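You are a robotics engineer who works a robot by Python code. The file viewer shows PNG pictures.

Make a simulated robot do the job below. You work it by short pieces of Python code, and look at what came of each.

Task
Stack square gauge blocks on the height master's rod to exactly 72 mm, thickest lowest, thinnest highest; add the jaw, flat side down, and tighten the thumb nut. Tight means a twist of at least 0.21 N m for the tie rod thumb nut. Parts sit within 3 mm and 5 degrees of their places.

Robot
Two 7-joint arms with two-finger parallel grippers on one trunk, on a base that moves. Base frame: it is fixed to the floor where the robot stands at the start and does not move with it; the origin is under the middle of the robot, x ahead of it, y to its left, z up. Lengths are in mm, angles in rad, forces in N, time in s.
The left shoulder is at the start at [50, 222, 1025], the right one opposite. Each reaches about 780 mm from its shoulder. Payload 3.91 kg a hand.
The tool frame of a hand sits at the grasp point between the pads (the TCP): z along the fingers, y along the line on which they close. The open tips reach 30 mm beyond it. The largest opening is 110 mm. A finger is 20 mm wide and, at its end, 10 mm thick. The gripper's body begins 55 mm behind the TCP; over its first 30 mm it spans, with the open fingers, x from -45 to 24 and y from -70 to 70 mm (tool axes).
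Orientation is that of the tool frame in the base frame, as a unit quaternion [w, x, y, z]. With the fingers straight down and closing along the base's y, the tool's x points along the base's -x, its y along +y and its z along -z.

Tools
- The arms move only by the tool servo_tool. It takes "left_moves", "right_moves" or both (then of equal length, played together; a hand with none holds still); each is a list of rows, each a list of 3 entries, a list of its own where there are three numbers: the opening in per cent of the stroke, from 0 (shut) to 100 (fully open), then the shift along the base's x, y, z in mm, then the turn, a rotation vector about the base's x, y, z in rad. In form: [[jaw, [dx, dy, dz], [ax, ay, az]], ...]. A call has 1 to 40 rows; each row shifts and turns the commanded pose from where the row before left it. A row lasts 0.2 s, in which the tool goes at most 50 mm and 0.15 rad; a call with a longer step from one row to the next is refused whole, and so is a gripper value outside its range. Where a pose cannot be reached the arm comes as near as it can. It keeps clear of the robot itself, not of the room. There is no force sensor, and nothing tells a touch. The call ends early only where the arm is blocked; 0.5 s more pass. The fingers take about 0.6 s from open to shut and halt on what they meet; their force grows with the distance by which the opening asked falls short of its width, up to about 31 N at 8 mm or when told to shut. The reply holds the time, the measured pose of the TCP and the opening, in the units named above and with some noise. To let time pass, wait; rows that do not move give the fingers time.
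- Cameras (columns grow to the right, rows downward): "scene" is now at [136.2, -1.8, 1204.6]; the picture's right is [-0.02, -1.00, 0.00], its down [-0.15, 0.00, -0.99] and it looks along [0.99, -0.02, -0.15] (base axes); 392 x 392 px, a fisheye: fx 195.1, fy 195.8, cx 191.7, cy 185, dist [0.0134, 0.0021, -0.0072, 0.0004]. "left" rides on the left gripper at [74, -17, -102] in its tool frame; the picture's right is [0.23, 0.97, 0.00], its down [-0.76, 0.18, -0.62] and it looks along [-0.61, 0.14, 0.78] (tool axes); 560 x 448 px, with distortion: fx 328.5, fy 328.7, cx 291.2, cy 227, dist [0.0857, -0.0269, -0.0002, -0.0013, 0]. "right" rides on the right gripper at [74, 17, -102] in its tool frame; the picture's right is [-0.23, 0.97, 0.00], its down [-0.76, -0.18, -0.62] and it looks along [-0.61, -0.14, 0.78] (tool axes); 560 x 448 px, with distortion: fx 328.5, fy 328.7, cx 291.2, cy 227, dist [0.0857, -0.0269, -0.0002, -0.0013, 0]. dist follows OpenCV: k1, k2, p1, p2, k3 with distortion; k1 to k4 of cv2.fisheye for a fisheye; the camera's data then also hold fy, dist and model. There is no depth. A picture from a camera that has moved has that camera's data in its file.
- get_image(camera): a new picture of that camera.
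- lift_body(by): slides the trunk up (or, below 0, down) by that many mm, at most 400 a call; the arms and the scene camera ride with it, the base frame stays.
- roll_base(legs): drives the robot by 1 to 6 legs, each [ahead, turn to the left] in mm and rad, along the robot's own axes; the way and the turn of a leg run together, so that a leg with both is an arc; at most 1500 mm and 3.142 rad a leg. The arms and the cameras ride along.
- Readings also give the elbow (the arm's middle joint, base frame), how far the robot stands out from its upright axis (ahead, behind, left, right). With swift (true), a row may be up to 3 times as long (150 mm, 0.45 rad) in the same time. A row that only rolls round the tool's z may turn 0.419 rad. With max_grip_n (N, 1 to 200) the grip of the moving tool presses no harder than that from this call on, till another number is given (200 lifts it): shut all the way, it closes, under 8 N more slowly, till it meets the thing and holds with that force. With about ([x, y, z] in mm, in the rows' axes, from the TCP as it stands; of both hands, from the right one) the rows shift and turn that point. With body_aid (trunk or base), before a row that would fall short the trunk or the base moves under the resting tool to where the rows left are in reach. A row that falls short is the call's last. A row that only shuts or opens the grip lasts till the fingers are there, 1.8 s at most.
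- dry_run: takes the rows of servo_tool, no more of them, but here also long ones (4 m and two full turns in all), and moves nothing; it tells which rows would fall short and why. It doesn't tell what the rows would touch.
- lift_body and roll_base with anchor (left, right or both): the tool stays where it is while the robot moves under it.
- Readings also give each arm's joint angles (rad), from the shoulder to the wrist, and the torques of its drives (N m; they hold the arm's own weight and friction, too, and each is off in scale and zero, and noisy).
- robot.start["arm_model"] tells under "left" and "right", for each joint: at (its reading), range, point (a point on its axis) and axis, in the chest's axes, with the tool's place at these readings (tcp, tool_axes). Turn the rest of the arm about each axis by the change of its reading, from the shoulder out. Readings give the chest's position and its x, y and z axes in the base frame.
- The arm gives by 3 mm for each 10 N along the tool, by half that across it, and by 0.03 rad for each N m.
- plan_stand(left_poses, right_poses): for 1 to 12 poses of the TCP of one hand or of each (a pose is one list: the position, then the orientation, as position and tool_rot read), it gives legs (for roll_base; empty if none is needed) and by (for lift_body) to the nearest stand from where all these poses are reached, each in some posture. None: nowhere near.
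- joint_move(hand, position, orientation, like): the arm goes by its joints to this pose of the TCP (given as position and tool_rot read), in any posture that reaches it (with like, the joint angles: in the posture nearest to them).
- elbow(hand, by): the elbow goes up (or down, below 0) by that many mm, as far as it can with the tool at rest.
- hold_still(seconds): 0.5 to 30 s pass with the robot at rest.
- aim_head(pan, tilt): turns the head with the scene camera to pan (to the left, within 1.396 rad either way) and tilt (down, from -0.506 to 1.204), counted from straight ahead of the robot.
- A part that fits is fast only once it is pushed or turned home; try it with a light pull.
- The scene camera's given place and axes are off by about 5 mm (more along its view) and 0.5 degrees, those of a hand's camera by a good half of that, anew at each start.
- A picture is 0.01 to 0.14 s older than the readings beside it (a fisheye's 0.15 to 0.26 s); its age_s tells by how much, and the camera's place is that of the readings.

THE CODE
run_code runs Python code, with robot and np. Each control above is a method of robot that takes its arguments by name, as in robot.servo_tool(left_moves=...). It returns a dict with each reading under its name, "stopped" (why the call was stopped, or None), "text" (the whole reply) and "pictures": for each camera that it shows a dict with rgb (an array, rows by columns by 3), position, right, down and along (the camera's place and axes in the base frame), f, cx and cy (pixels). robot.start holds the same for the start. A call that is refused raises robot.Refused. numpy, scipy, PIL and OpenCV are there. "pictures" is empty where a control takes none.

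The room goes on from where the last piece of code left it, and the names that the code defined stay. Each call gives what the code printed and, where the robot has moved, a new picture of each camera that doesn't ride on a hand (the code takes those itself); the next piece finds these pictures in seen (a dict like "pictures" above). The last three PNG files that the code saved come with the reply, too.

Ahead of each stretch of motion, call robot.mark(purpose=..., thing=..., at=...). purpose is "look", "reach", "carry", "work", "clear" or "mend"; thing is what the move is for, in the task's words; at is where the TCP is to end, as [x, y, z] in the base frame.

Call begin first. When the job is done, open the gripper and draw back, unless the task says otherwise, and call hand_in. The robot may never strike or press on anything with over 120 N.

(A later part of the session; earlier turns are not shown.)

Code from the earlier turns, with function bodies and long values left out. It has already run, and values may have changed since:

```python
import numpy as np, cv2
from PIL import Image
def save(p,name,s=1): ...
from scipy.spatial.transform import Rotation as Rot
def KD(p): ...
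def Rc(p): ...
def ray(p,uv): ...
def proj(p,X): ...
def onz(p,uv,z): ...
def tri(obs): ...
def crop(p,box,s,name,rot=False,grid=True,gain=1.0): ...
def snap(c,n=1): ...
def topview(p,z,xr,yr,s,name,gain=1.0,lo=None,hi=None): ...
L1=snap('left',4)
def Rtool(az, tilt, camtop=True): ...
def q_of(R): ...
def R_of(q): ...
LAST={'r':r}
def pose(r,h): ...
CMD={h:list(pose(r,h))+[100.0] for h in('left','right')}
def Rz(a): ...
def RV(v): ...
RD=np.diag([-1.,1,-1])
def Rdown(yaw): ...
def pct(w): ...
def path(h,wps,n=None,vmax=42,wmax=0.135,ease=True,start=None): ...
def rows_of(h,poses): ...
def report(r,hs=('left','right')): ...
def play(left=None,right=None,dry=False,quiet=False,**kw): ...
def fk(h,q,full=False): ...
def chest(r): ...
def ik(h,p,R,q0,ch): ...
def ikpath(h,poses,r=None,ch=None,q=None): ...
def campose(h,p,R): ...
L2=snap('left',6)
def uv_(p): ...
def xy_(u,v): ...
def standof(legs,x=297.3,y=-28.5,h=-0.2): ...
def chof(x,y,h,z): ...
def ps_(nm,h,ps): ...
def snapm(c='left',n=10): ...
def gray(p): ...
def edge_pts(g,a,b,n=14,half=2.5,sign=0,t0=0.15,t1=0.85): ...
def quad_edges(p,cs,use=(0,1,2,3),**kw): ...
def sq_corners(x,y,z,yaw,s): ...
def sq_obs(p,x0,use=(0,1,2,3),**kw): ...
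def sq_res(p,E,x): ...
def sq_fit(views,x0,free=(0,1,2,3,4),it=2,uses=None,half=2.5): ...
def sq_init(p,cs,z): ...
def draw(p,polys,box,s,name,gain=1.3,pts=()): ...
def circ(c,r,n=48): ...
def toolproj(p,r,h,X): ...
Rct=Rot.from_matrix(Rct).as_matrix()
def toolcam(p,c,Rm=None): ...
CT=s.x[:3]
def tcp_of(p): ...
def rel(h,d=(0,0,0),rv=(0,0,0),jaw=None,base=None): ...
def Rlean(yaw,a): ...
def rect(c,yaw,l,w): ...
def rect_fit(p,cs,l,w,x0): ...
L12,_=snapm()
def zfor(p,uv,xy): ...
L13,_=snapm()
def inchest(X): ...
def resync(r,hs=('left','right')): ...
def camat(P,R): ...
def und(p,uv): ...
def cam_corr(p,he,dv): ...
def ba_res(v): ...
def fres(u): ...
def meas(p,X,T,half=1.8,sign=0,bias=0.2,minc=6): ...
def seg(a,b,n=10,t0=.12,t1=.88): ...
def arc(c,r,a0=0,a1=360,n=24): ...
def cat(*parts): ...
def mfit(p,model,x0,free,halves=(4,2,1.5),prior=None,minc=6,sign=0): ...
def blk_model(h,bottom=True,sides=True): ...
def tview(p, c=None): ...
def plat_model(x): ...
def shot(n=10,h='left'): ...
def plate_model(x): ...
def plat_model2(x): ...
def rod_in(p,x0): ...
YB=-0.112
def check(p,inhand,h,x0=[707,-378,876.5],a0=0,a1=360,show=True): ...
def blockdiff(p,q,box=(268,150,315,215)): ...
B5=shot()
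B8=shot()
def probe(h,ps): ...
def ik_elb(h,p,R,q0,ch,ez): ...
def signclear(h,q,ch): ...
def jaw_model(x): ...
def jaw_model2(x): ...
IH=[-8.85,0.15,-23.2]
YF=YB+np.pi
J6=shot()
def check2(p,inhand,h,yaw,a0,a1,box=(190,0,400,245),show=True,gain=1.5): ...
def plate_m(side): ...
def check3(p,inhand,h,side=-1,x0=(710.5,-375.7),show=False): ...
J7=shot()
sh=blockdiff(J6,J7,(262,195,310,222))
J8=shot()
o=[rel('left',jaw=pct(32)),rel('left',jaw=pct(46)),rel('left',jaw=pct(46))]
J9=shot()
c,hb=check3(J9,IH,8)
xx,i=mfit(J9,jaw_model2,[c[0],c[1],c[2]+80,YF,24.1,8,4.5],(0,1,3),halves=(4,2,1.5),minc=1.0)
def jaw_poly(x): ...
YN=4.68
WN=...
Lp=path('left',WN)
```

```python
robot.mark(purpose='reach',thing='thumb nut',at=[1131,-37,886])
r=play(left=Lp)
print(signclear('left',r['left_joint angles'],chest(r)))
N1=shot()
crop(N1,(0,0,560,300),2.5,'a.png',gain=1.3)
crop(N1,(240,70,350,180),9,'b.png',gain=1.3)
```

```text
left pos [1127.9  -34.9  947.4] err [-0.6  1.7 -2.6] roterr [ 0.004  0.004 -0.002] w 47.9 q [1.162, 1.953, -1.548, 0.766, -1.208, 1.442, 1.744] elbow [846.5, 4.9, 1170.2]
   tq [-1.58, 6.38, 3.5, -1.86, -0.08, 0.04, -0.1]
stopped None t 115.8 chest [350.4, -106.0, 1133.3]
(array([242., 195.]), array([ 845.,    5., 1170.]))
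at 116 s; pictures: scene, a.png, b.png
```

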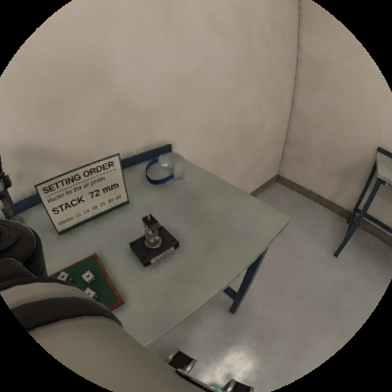

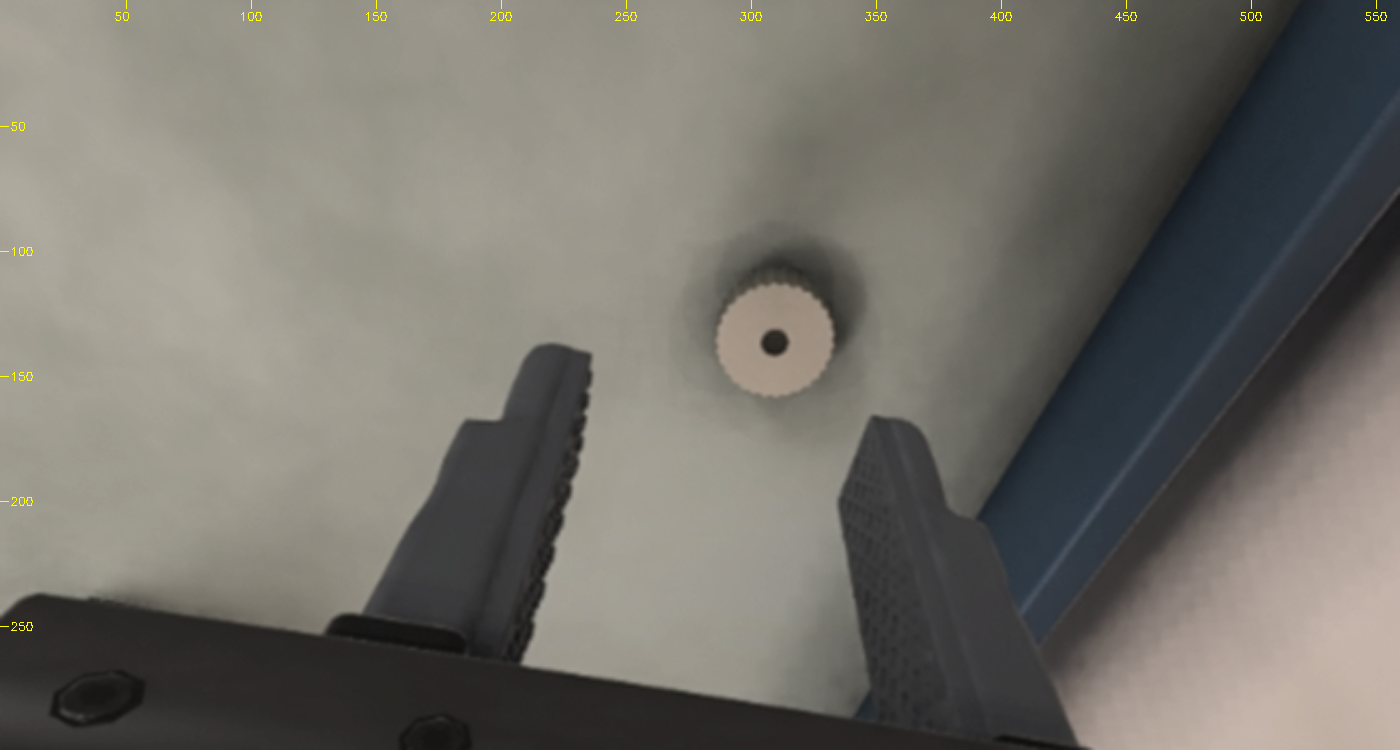

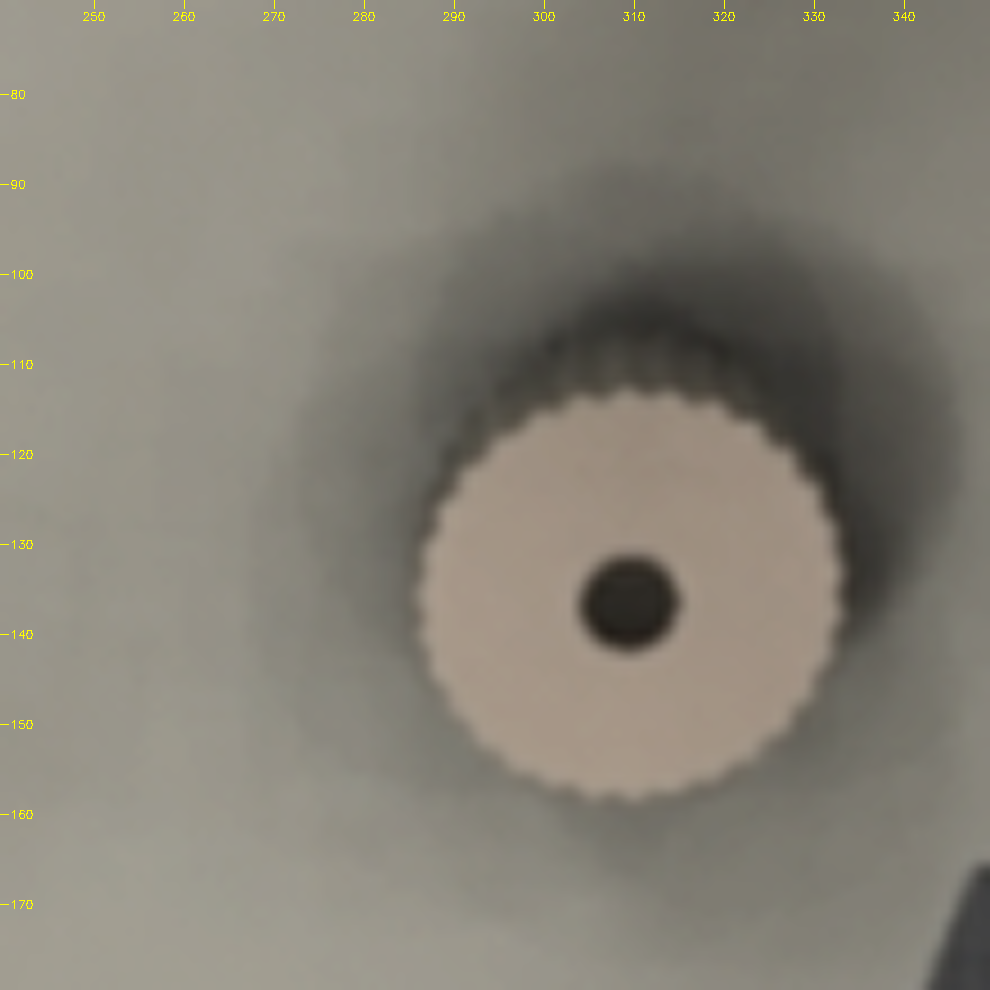

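```python
CN=np.array([74,-17,-102.])
def truecam(p):
    d=dict(p);Rt=Rc(p)@Rct.T;d['position']=p['position']+Rt@(CT-CN);return d
X,res=tri([(truecam(N1),(309.5,136.5)),(truecam(L1),(260.7,262.5)),(truecam(L2),(342.2,187.8))]);print(X,res)
for nm,p,uvs in(('L12',L12,[(278.5,247),(294,249.5),(283.3,239),(291.7,240.3),(279,241),(295,243)]),):
    for uv in uvs: print(uv,zfor(truecam(p),uv,X[:2]))
def nut_model(x): return cat(arc(x[:3],x[3],n=64),arc(x[:3],x[4],n=20))
for z in(866,868,870):
    xn,i=mfit(truecam(N1),nut_model,[*onz(truecam(N1),(309.5,136.5),z)[:2],z,13.2,3.2],(0,1,3,4),halves=(3,1.5),minc=1.5);print(xn.round(2),i['rms'],i['n'])
ims=[draw(p,[],(u-16,v-14,u+16,v+14),20,None,gain=1.5) for p,(u,v) in((L12,(287,244)),(L13,(286,250)))]
Image.fromarray(np.hstack(ims)).save('a.png')
print('rail',uv_(onz(truecam(N1),(455,105),850)),'rail top',uv_(onz(truecam(N1),(500,145),900)))
```

```text
[1141.09238124  -37.75592455  864.73977673] [array([-0.3, -1.3]), array([-0.5,  0.2]), array([0.2, 0.1])]
(278.5, 247) [1140.4  -51.3  864.5]
(294, 249.5) [1141.2  -23.3  864.6]
(283.3, 239) [1140.8  -45.1  848.9]
(291.7, 240.3) [1141.2  -29.9  848.9]
(279, 241) [1140.3  -52.1  853.7]
(295, 243) [1141.2  -23.3  852.8]
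[1141.29  -38.05  866.     13.5     3.25] 0.09501515735117903 84
[1141.02  -37.23  868.     13.36    3.22] 0.09526521232124381 84
[1140.75  -36.41  870.     13.21    3.18] 0.09473080035117602 84
rail [1217.45834372  119.52638345] rail top [1221.05870147  118.15587582]
at 116 s; pictures: a.png
```

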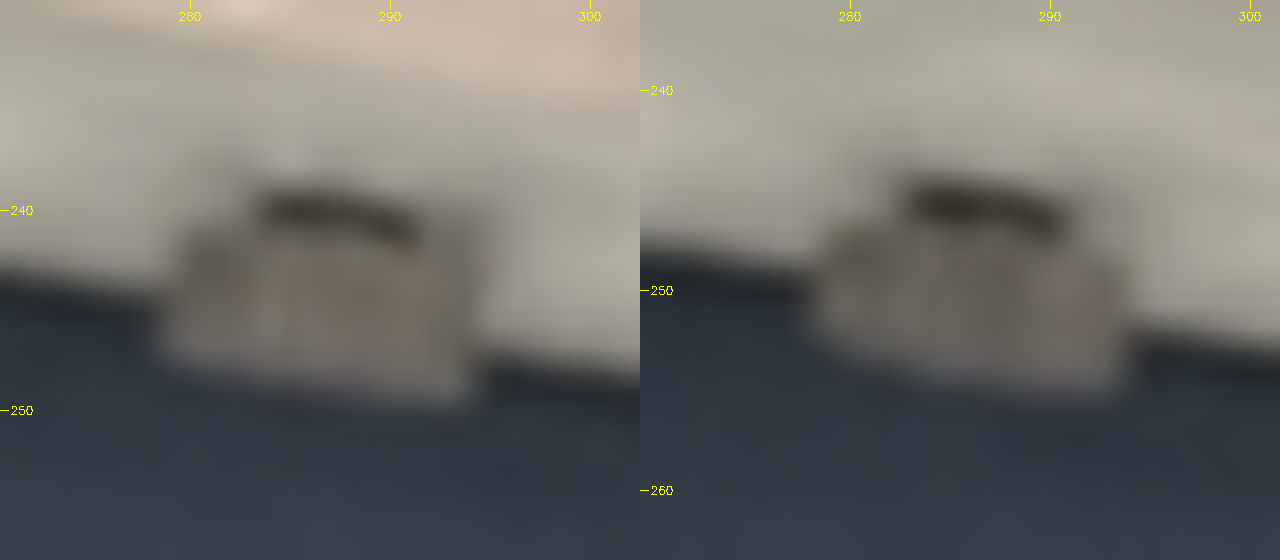

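```python
P,Rt=tcp_of(truecam(N1));Pt=tcp_of(N1)[0]
def tcp_true(p):
    Rt=Rc(p)@Rct.T;return p['position']-Rt@CN,Rt
P,Rt=tcp_true(N1);print(P)
d=np.array([1141.4,-38.4,902])-P;rv=Rot.from_matrix(Rdown(YN)@Rt.T).as_rotvec();print(d,rv)
r=play(left=path('left',[rel('left',d,rv*0.7,pct(42))],n=4))
N2=shot();P,Rt=tcp_true(N2)
for z in(864,865,866,868):
    xn,i=mfit(truecam(N2),nut_model,[1141.4,-38.4,z,13.5,3.2],(0,1,3,4),halves=(6,3,1.5),minc=1.5);print(xn.round(2),round(i['rms'],3),i['n'],'rel',(xn[:3]-P).round(2))
print(Rot.from_matrix(Rdown(YN)@Rt.T).as_rotvec())
draw(N2,[],(220,100,370,250),6,'a.png',gain=1.4,pts=i['uv'])
```

```text
[1128.93823974  -35.1461089   948.47840784]
[ 12.46176026  -3.2538911  -46.47840784] [-0.00194103 -0.00543798  0.00268683]
left pos [1140.1  -38.5  903.9] err [-0.8  1.4  0.4] roterr [ 0.001 -0.002 -0.006] w 42.1 q [1.26, 1.848, -1.775, 0.637, -1.107, 1.344, 1.679] elbow [856.1, -16.3, 1148.2]
   tq [-1.56, 4.77, 2.54, -2.9, -0.02, -0.05, -0.1]
stopped None t 117.0 chest [350.4, -106.0, 1133.3]
[1141.73  -38.86  864.     13.75    3.34] 0.137 84 rel [  0.26  -0.08 -40.59]
[1141.63  -38.35  865.     13.65    3.32] 0.151 84 rel [  0.16   0.43 -39.59]
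[1141.54  -37.84  866.     13.56    3.29] 0.137 84 rel [  0.07   0.94 -38.59]
[1141.34  -36.82  868.     13.37    3.25] 0.15 84 rel [ -0.12   1.96 -36.59]
[-0.00004677  0.00614362  0.0047966 ]
at 117 s; pictures: scene, a.png
```

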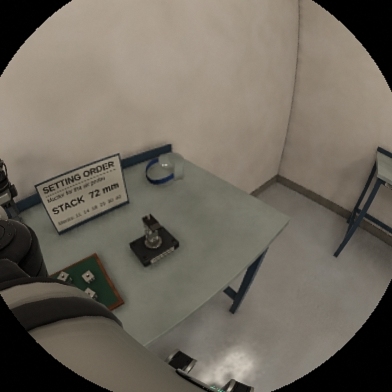

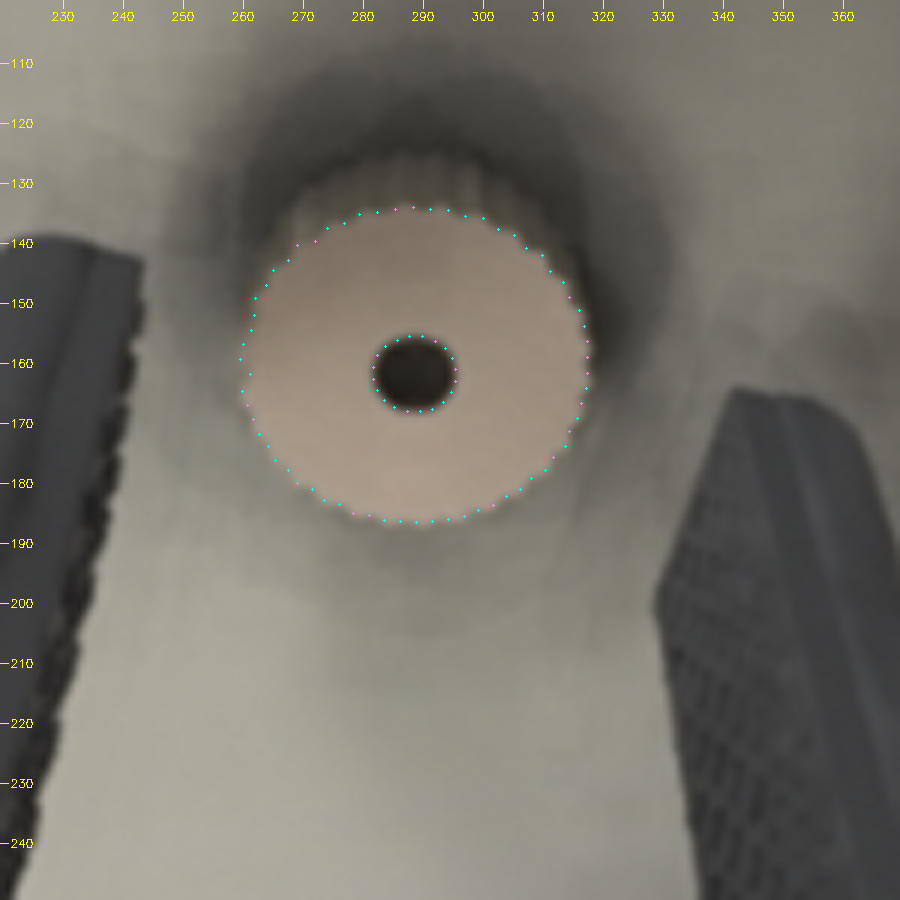

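```python
r=play(left=path('left',[rel('left',(0.3,0.1,-22.3),(0,0.004,0),pct(38))],n=4))
N3=shot()
def nut_tool(p,z0=-17.6,arcs=None,r0=13.68):
    if arcs is None: m=lambda x:cat(arc(x[:3],r0,n=64),arc(x[:3],x[3],n=20))
    else: m=lambda x:cat(*[arc(x[:3],r0,a,b,n=20) for a,b in arcs],arc(x[:3],x[3],n=20))
    x,i=mfit(tview(p),m,[0,0,z0,3.3],(0,1,2,3),halves=(5,3,1.5),minc=1.5);return x,i
xn,i=nut_tool(N3);print(xn.round(2),i['rms'],i['n'],i['sd'])
if np.hypot(*xn[:2])<1.6 and -19.5<xn[2]<-15.8:
    r=play(left=[rel('left',jaw=0)]*4)
    N4=shot()
    robot.mark(purpose='carry',thing='thumb nut',at=[709,-377,1003])
    r=play(left=path('left',[rel('left',(0,0,12))],n=3))
    N5=shot()
    for p in(N4,N5):
        x,i=nut_tool(p,arcs=[(-55,55),(125,235)]);print(x.round(2),round(i['rms'],3),i['n'],i['sd'])
    Image.fromarray(np.hstack([draw(p,[],(220,110,370,260),3,None,gain=1.4) for p in(N3,N4,N5)])).save('a.png')
else: draw(N3,[],(220,110,370,260),6,'a.png',gain=1.4,pts=i['uv'])
```

```text
left pos [1139.1  -42.   881.7] err [-2.1 -2.2  0.5] roterr [-0.003  0.001  0.001] w 38.0 q [1.335, 1.812, -1.915, 0.592, -1.047, 1.314, 1.656] elbow [859.4, -23.4, 1134.1]
   tq [-1.38, 3.98, 2.47, -2.43, -0.12, 0.18, -0.09]
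stopped None t 118.3 chest [351.3, -105.1, 1128.6]
[ -2.11   0.09 -16.52   3.34] 0.19856340738563222 82 [0.121 0.035 0.197 0.022]
at 118 s; pictures: scene, a.png
```

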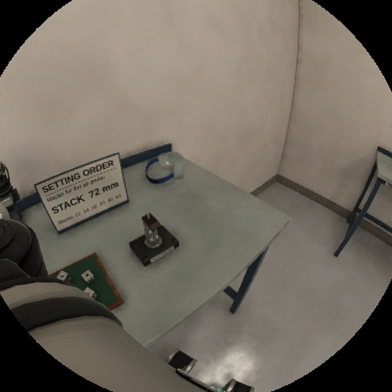

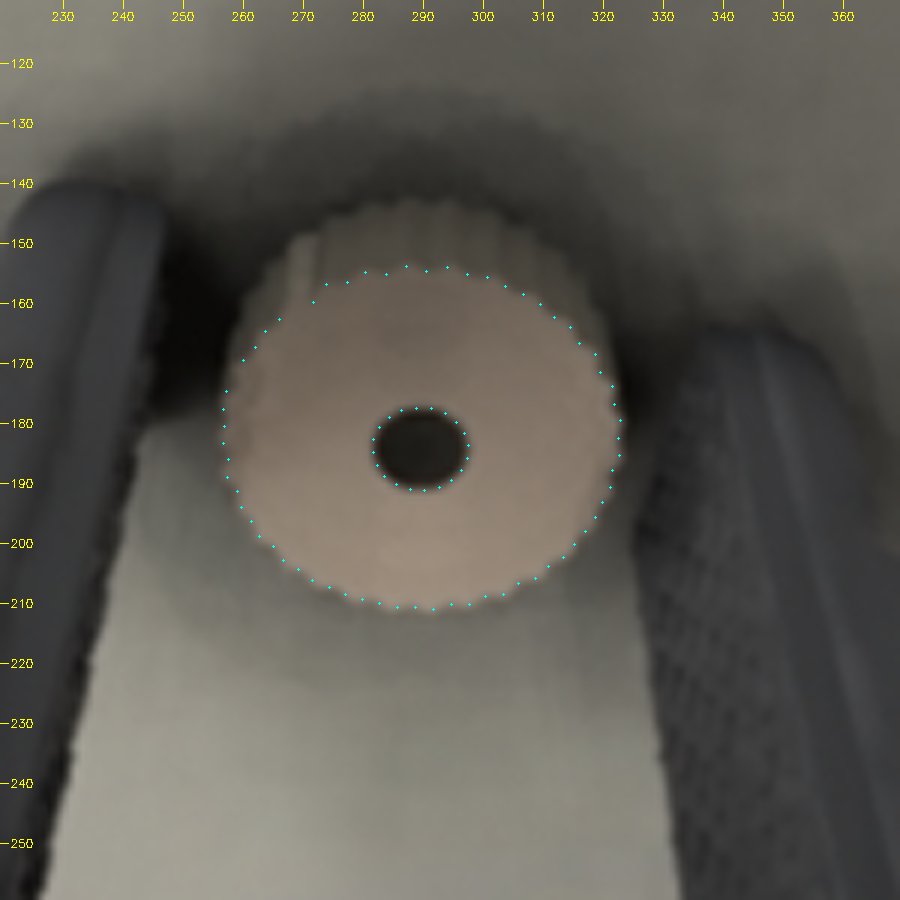

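```python
d=Rz(YN)@[-2.0,0.1,0.9]
r=play(left=[rel('left',d,jaw=pct(34))]*2)
N3=shot();xn,i=nut_tool(N3);print(xn.round(2),i['rms'],i['n'],i['sd'])
if np.hypot(*xn[:2])<1.3 and -19.5<xn[2]<-15.8:
    r=play(left=[rel('left',jaw=0)]*4)
    N4=shot()
    robot.mark(purpose='carry',thing='thumb nut',at=[709,-377,1003])
    r=play(left=path('left',[rel('left',(0,0,12))],n=3))
    N5=shot()
    for p in(N4,N5):
        x,i=nut_tool(p,arcs=[(-55,55),(125,235)]);print(x.round(2),round(i['rms'],3),i['n'],i['sd'])
    Image.fromarray(np.hstack([draw(p,[],(220,110,370,260),3,None,gain=1.4) for p in(N3,N4,N5)])).save('a.png')
else: draw(N3,[],(220,110,370,260),6,'a.png',gain=1.4,pts=i['uv'])
```

```text
left pos [1140.9  -38.6  881. ] err [-0.5 -0.8 -1.1] roterr [-0.001  0.003  0.001] w 34.1 q [1.339, 1.808, -1.925, 0.578, -1.038, 1.318, 1.646] elbow [859.4, -23.4, 1134.1]
   tq [-1.78, 4.11, 2.92, -3.17, -0.16, 0.08, -0.01]
stopped None t 118.9 chest [351.4, -105.2, 1128.5]
[  0.85  -0.46 -16.86   3.33] 0.18425303370612098 80 [0.128 0.039 0.207 0.022]
left pos [1140.9  -38.5  880.9] err [-0.5 -0.7 -1.2] roterr [-0.001  0.003  0.001] w 26.3 q [1.339, 1.808, -1.925, 0.578, -1.038, 1.316, 1.646] elbow [859.4, -23.4, 1134.1]
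   tq [-1.13, 3.49, 2.62, -2.92, -0.08, 0.19, -0.13]
stopped None t 120.0 chest [351.4, -105.2, 1128.5]
left pos [1141.6  -37.3  891.3] err [ 0.2  0.5 -2.8] roterr [-0.001  0.003  0.001] w 26.3 q [1.3, 1.824, -1.843, 0.59, -1.073, 1.342, 1.655] elbow [861.6, -19.1, 1137.1]
   tq [-1.3, 4.24, 2.32, -2.6, 0.0, 0.12, -0.09]
stopped None t 120.9 chest [351.3, -105.1, 1128.5]
[  1.04   0.19 -16.98   3.33] 0.111 59 [0.158 0.042 0.258 0.023]
[  0.95   0.16 -16.81   3.32] 0.149 55 [0.18  0.043 0.289 0.023]
at 121 s; pictures: scene, a.png
```

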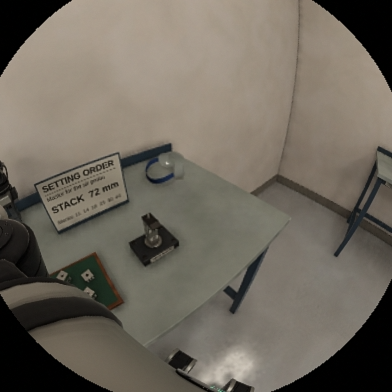

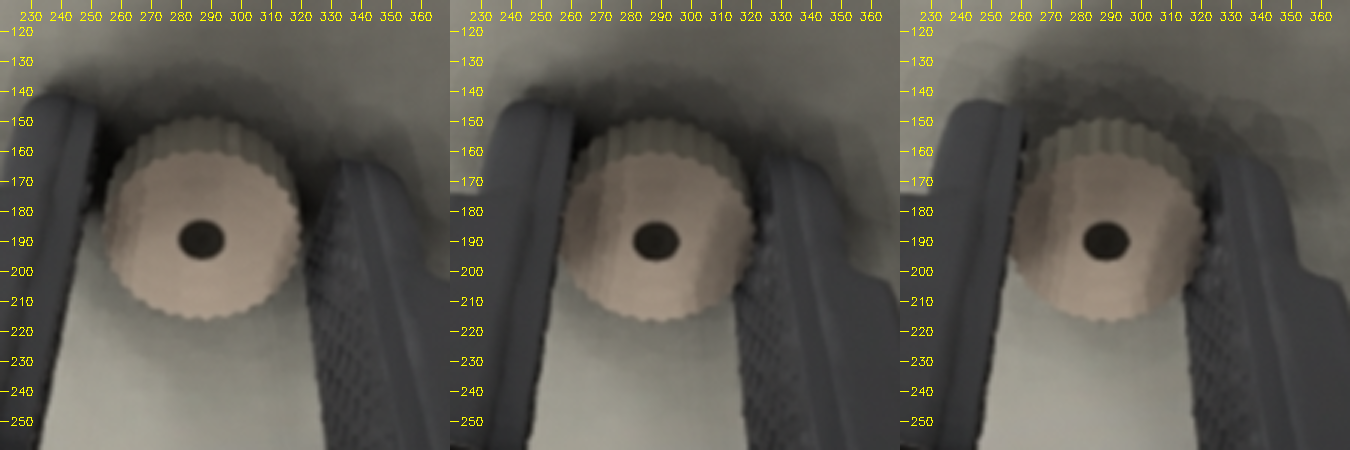

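```python
IHN=np.array([0.9,0.15,-16.9]);HN=15
YS=3.72
RODT=np.array([709.0,-376.9])
tn=np.r_[RODT,0]-Rz(YS)@[IHN[0],IHN[1],0]
WR=[([*xy_(1132,80),950],Rdown(YN),0),([*xy_(1080,40),1032],Rdown(4.62),0),([*xy_(1000,-60),1090],Rdown(4.4),0),([*xy_(890,-200),1090],Rdown(4.05),0),([*xy_(790,-280),1062],Rdown(3.82),0),(tn+[0,0,1035],Rdown(YS),0),(tn+[0,0,1016],Rdown(YS),0)]
Lp=path('left',WR,vmax=36);print(len(Lp));q=play(left=Lp,dry=True)
if 'every row' in q['text']:
    r=play(left=Lp)
    N6=shot()
    x,i=nut_tool(N6,arcs=[(-55,55),(125,235)]);print(x.round(2),round(i['rms'],3),i['n'])
    c0=np.array([*RODT,877.2]);pt=truecam(N6)
    draw(pt,[rect(c0-[0,0,7.9],YB,80,110),circ(c0,22),jaw_poly([*(c0+[0,0,80]),YF]),circ(c0+[0,0,94],2.5)],(170,0,430,245),4,'a.png',gain=1.6)
```

```text
22
every row is in reach
left pos [ 708.2 -375.3 1014.7] err [-1.5  1.  -1.3] roterr [ 0.003  0.003 -0.003] w 26.3 q [-0.194, 2.072, 0.264, 2.217, -1.141, 1.318, 2.697] elbow [840.1, -127.1, 1271.1]
   tq [6.49, 6.01, 4.29, -2.24, -0.1, 0.0, -0.04]
stopped None t 125.7 chest [351.5, -105.3, 1129.0]
[  0.56   0.06 -16.19   3.34] 0.115 53
at 126 s; pictures: scene, a.png
```

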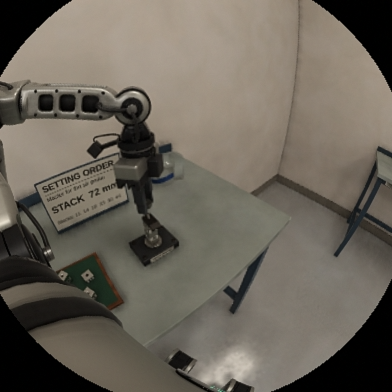

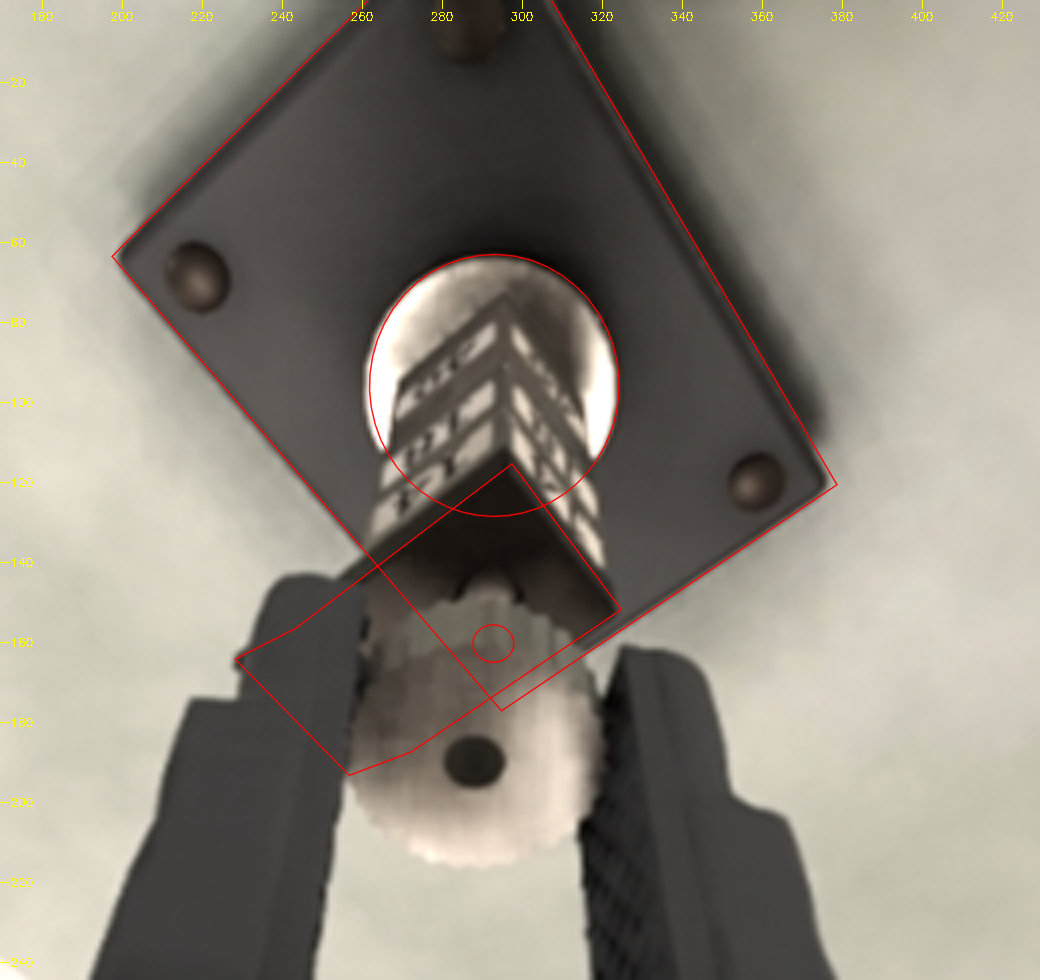

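```python
def occl_mask(p,X):
    """True where world points are not hidden by fingers/nut/stack (rough)"""
    uv=proj(p,X);u,v=uv.T
    hid=((v>136)&(u>205)&(u<372))|((v>165)&(u>170)&(u<390))|(v>240)
    C=p['position'];c=np.array([*RODT,0])
    for z in np.linspace(878,958,12):
        t=(z-X[:,2])/(C[2]-X[:,2]);Q=((X+(C-X)*t[:,None])-c)@Rz(YB)
        lo=-40 if z>945 else -15
        hid|=(Q[:,0]>lo)&(Q[:,0]<15)&(np.abs(Q[:,1])<15)
    return ~hid
def rod_fit(p,show=None,zsd=0.7,z0=877.2):
    pt=truecam(p);C=(pt['position']-[*RODT,0])@Rz(YB);parts=[]
    for ax,half,oth in((0,40,55),(1,55,40)):
        for sg in(-1,1):
            if C[ax]*sg<half-3:
                a=np.zeros(3);b=np.zeros(3);a[ax]=b[ax]=sg*half;a[1-ax]=-oth;b[1-ax]=oth;a[2]=b[2]=-7.9
                parts.append(seg(a,b,22,.08,.92))
    X0,T0=cat(*parts,arc([0,0,0],22,n=36))
    m=occl_mask(pt,X0@Rz(YB).T+[*RODT,z0]);X0=X0[m];T0=T0[m]
    mod=lambda x:(X0@Rz(x[3]).T+x[:3],T0@Rz(x[3]).T)
    x,i=mfit(pt,mod,[*RODT,z0,YB],(0,1,2,3),halves=(6,3,1.5),prior=lambda x:[(x[2]-z0)/zsd,(x[3]-YB)/0.004],minc=4)
    if show: draw(pt,[circ(x[:3],22),jaw_poly([*(x[:3]+[0,0,80]),YF])],(150,0,450,260),4,show,gain=1.6,pts=i['uv'])
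    return x,i
def nut_state(p,ih=None,show=None):
    x,i=rod_fit(p,show);P,Rt=tcp_true(p);ih=IHN if ih is None else ih
    top=P+Rt@RD@ih;bot=P+Rt@RD@(ih-[0,0,HN])
    print('rod',x.round(2),round(i['rms'],3),i['n'],i['sd'][:3],'need',(x[:2]-bot[:2]).round(2),'nut bottom above platen',round(bot[2]-x[2],2),'tilt',Rt[:2,2].round(4))
    return x,bot
for p in(B5,B8,J9): x,i=rod_fit(p);print(x.round(3),round(i['rms'],3),i['n'])
x,bot=nut_state(N6,show='a.png')
```

```text
[ 708.634 -376.823  876.859   -0.112] 0.056 52
[ 708.839 -377.317  878.117   -0.113] 0.052 60
[ 709.244 -377.125  877.753   -0.113] 0.124 75
rod [ 708.12 -377.09  876.83   -0.11] 0.085 37 [0.098 0.065 0.243] need [ 0.33 -1.84] nut bottom above platen 106.83 tilt [-0.0036  0.0042]
at 126 s; pictures: a.png
```

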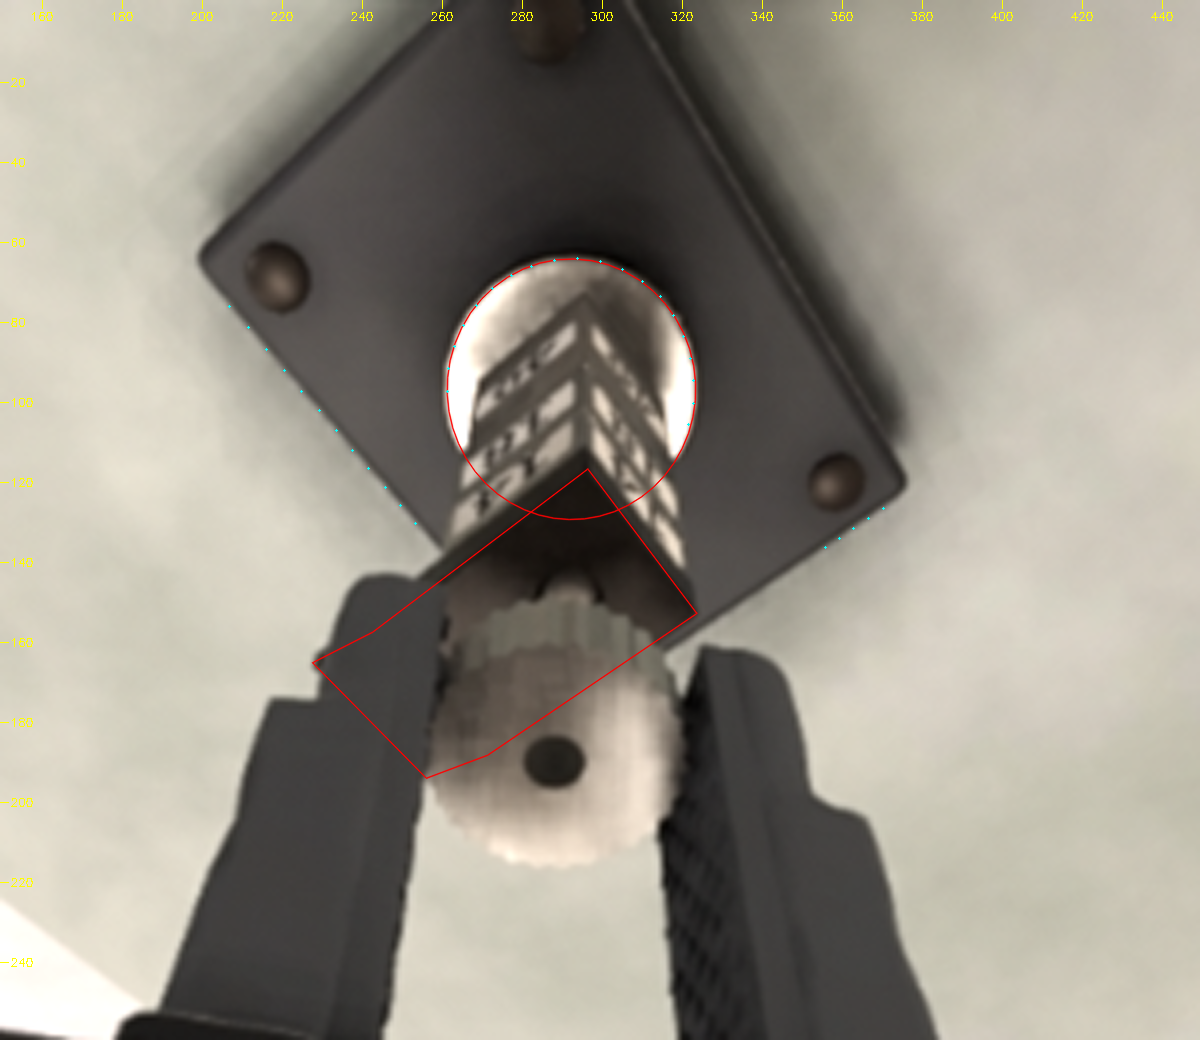

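```python
r=play(left=path('left',[rel('left',(0.2,-1.6,-10.3),(-0.003,-0.0025,0))],n=4))
N7=shot();x,bot=nut_state(N7,show='a.png')
```

```text
left pos [ 708.7 -378.4 1004.3] err [-1.2 -0.5 -1.4] roterr [ 0.001 -0.004 -0.003] w 26.3 q [-0.222, 2.075, 0.253, 2.224, -1.175, 1.281, 2.709] elbow [841.5, -133.8, 1269.6]
   tq [6.23, 6.2, 4.38, -2.13, -0.13, 0.15, -0.1]
stopped None t 126.7 chest [351.3, -105.2, 1129.0]
rod [ 708.08 -379.04  877.87   -0.11] 0.056 36 [0.094 0.063 0.239] need [-0.44  0.55] nut bottom above platen 96.62 tilt [ 0.0063 -0.002 ]
at 127 s; pictures: scene, a.png
```

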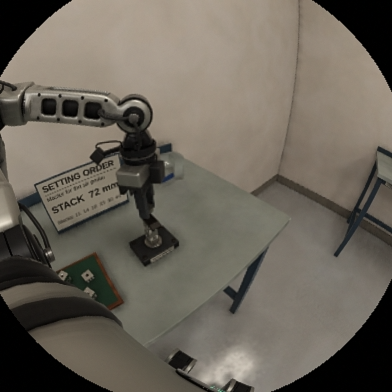

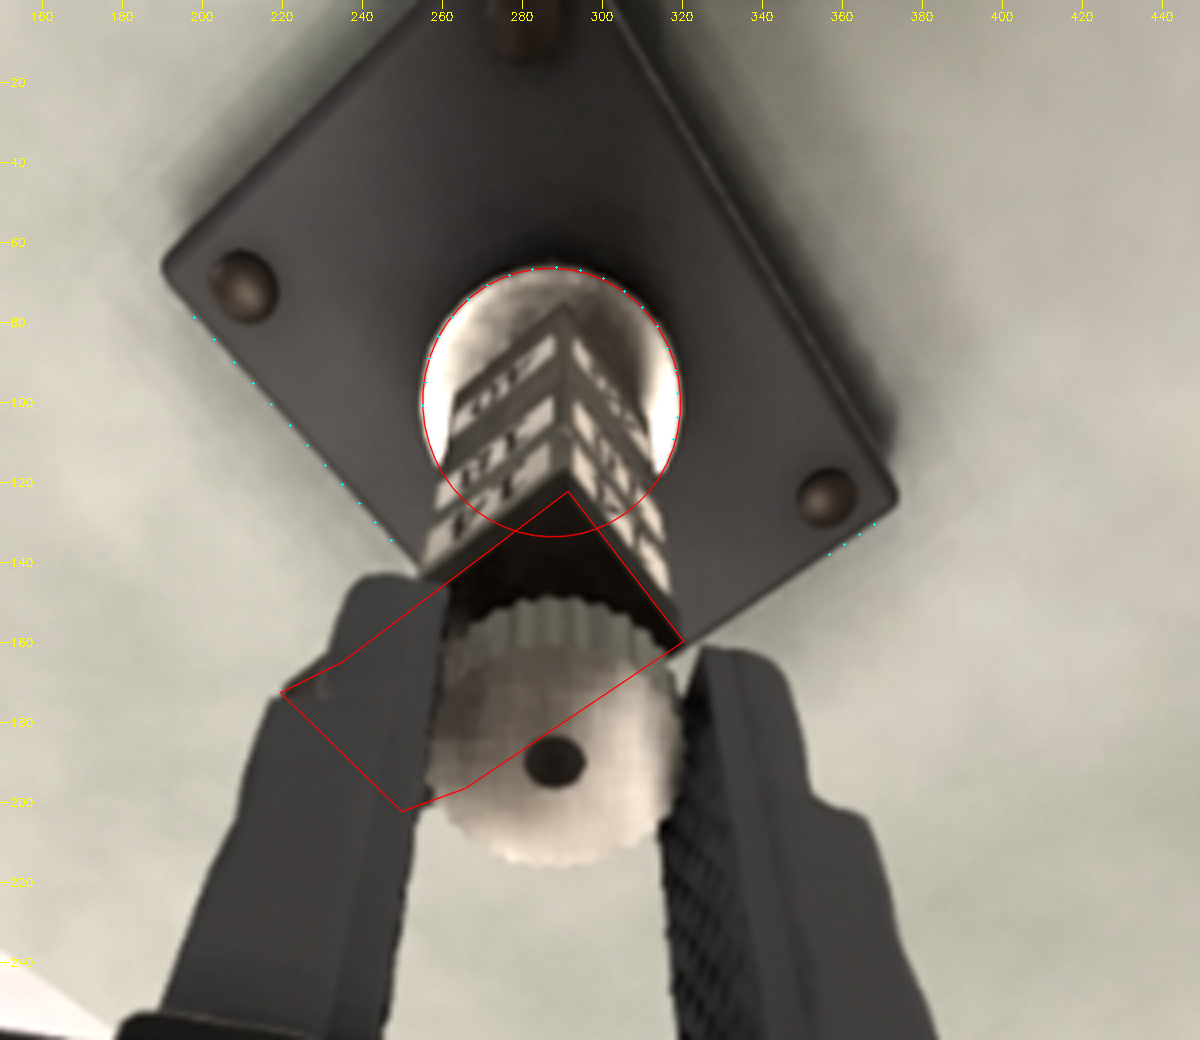

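```python
def wrench(r,tq0,h='left'):
    q=r[h+'_joint angles'];p,R,pts,axs=fk(h,q,True);c,Rch=chest(r)
    Jv=np.array([np.cross(a,(p-pt)/1000) for a,pt in zip(axs,pts)])
    dt=np.array(r[h+'_joint torques'])-tq0;w=1/np.array([.5,.5,.35,.35,.1,.1,.05])
    F=np.linalg.lstsq(Jv*w[:,None],-dt*w,rcond=None)[0];return (Rch@F).round(1)
TQ0=np.mean([N6['r']['left_joint torques'],N7['r']['left_joint torques']],0)
r=play(left=path('left',[rel('left',(-0.3,0.35,-5.5),(0,0.002,0))],n=4))
N8=shot();x,bot=nut_state(N8,show='a.png');print('F',wrench(r,TQ0))
xx,i=nut_tool(N8,arcs=[(-55,55),(125,235)]);print(xx.round(2),blockdiff(N7,N8,(272,176,304,204)))
```

```text
left pos [ 709.7 -376.9  999.1] err [ 0.1  0.6 -1.1] roterr [ 0.001 -0.006 -0.004] w 26.3 q [-0.234, 2.073, 0.246, 2.231, -1.19, 1.267, 2.716] elbow [839.9, -135.8, 1267.5]
   tq [5.52, 6.79, 4.5, -2.92, -0.1, 0.04, -0.07]
stopped None t 127.6 chest [351.4, -105.2, 1129.0]
rod [ 707.89 -377.84  876.68   -0.11] 0.088 33 [0.094 0.064 0.278] need [-0.24  0.09] nut bottom above platen 90.9 tilt [ 0.0067 -0.0041]
F [-0.2  0.4 -0. ]
[  0.49   0.06 -16.06   3.34] (0.04, 0.07)
at 128 s; pictures: scene, a.png
```

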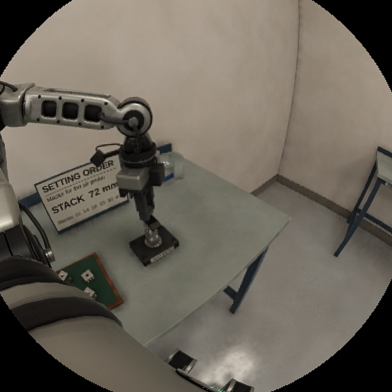

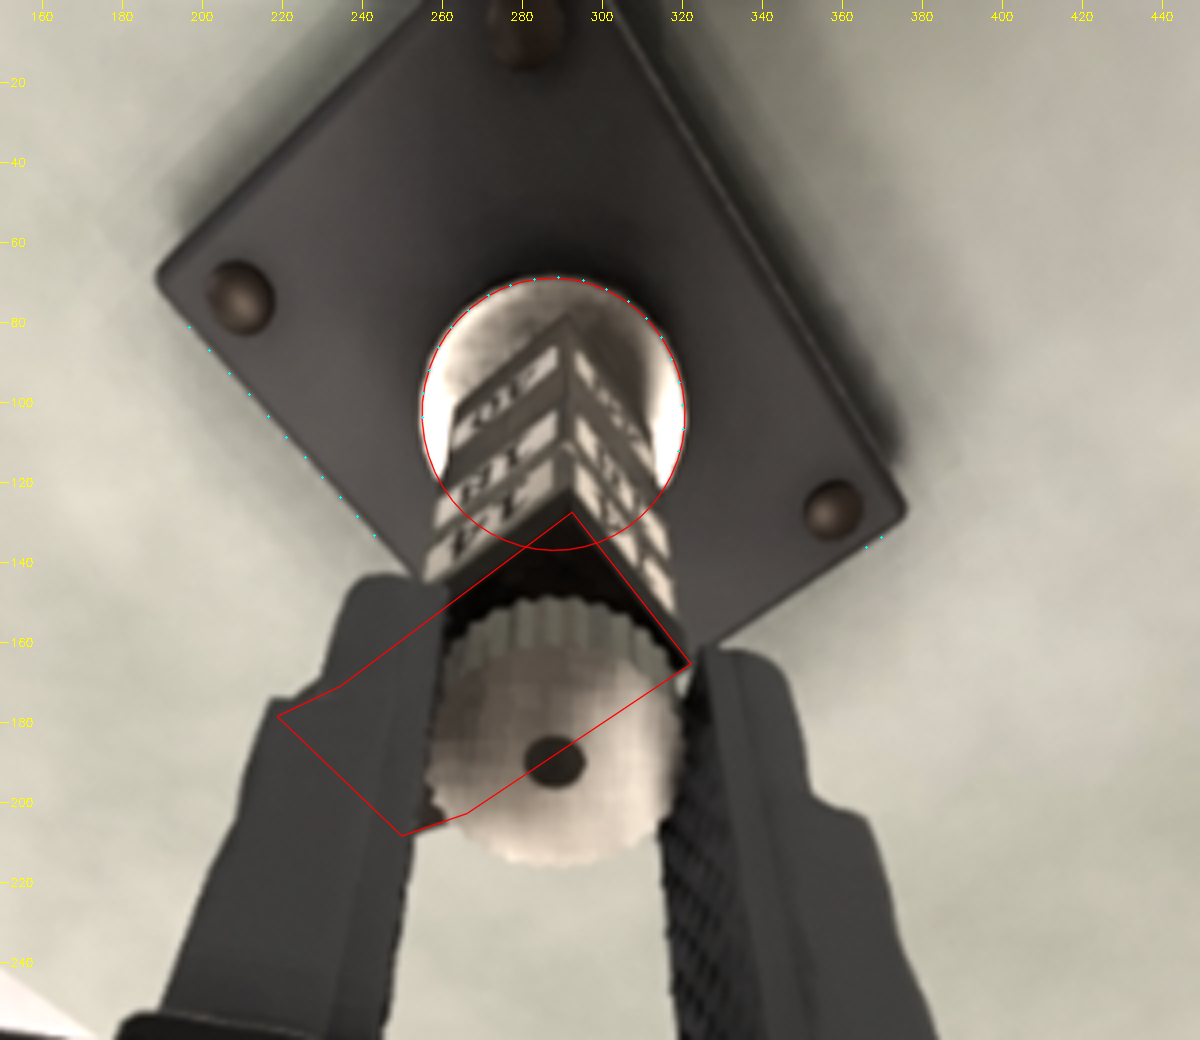

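```python
for k in range(3):
    z0=LAST['r']['left_position'][2]
    r=play(left=path('left',[rel('left',(0,0,-3))],n=2),quiet=True)
    N9=shot();x,bot=nut_state(N9,show='a.png');F=wrench(r,TQ0);sh=blockdiff(N7,N9,(272,176,304,204))
    print(r['left_position'],CMD['left'][0].round(1),'F',F,r['left_joint torques'],sh)
    if F[2]>3 or np.hypot(*sh)>0.6: break
```

```text
rod [ 708.24 -377.32  876.29   -0.11] 0.098 32 [0.154 0.079 0.461] need [-0.5  -0.01] nut bottom above platen 88.44 tilt [ 0.0022 -0.0045]
[709.5, -376.8, 996.6] [ 709.6 -377.5  997.2] F [-1.9 -0.2  2.1] [5.6, 6.44, 3.49, -2.69, -0.33, 0.29, -0.12] (-0.05, 0.08)
rod [ 707.74 -377.08  875.46   -0.11] 0.1 32 [0.112 0.068 0.328] need [0.28 0.15] nut bottom above platen 85.84 tilt [ 0.0029 -0.0008]
[707.9, -377.0, 994.2] [ 709.6 -377.5  994.2] F [-2.2 -1.6  3.1] [5.01, 6.38, 3.14, -2.13, -0.28, 0.56, -0.09] (0.05, 0.08)
at 129 s; pictures: scene, a.png
```

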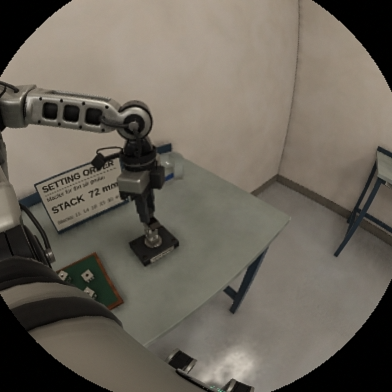

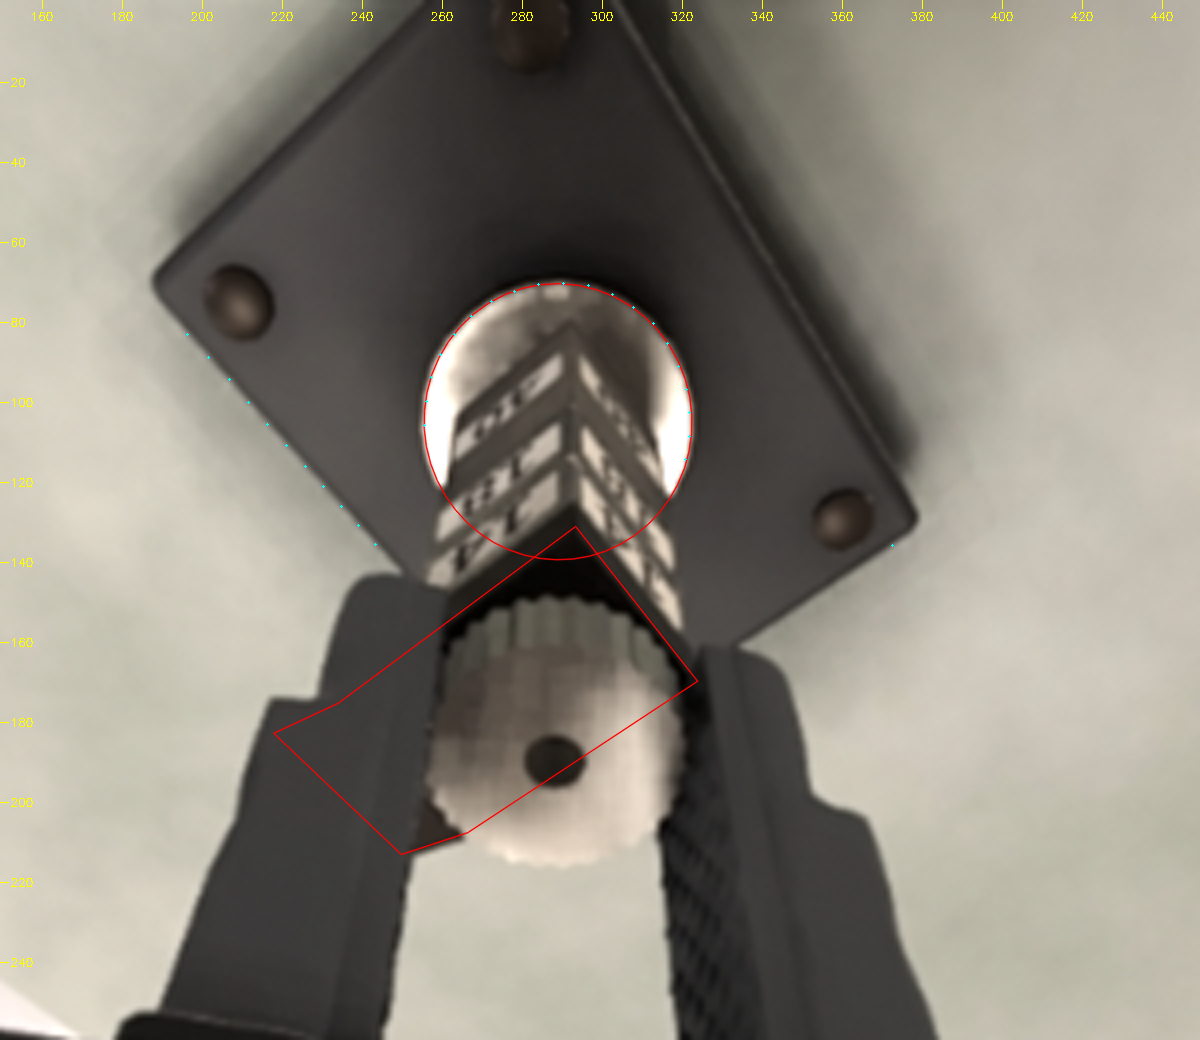

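```python
r=play(left=path('left',[rel('left',(-0.5,-0.3,-2.5))],n=2),quiet=True)
N10=shot();x,bot=nut_state(N10,show='a.png');F=wrench(r,TQ0);sh=blockdiff(N7,N10,(272,176,304,204))
print(r['left_position'],CMD['left'][0].round(1),'F',F,r['left_joint torques'],sh)
print([l for l in r['text'].split('\n') if 'allow' in l])
```

```text
rod [ 707.73 -377.08  875.45   -0.11] 0.106 32 [0.114 0.07  0.346] need [0.24 0.16] nut bottom above platen 85.88 tilt [ 0.004  -0.0009]
[707.9, -377.0, 994.2] [ 709.1 -377.8  991.7] F [0.1 0.2 6.5] [4.42, 6.04, 3.01, -1.27, -0.15, 0.03, -0.03] (0.14, 0.05)
["left joints allow a turn about the tool's z of: [5.76, -0.524]"]
at 130 s; pictures: scene, a.png
```

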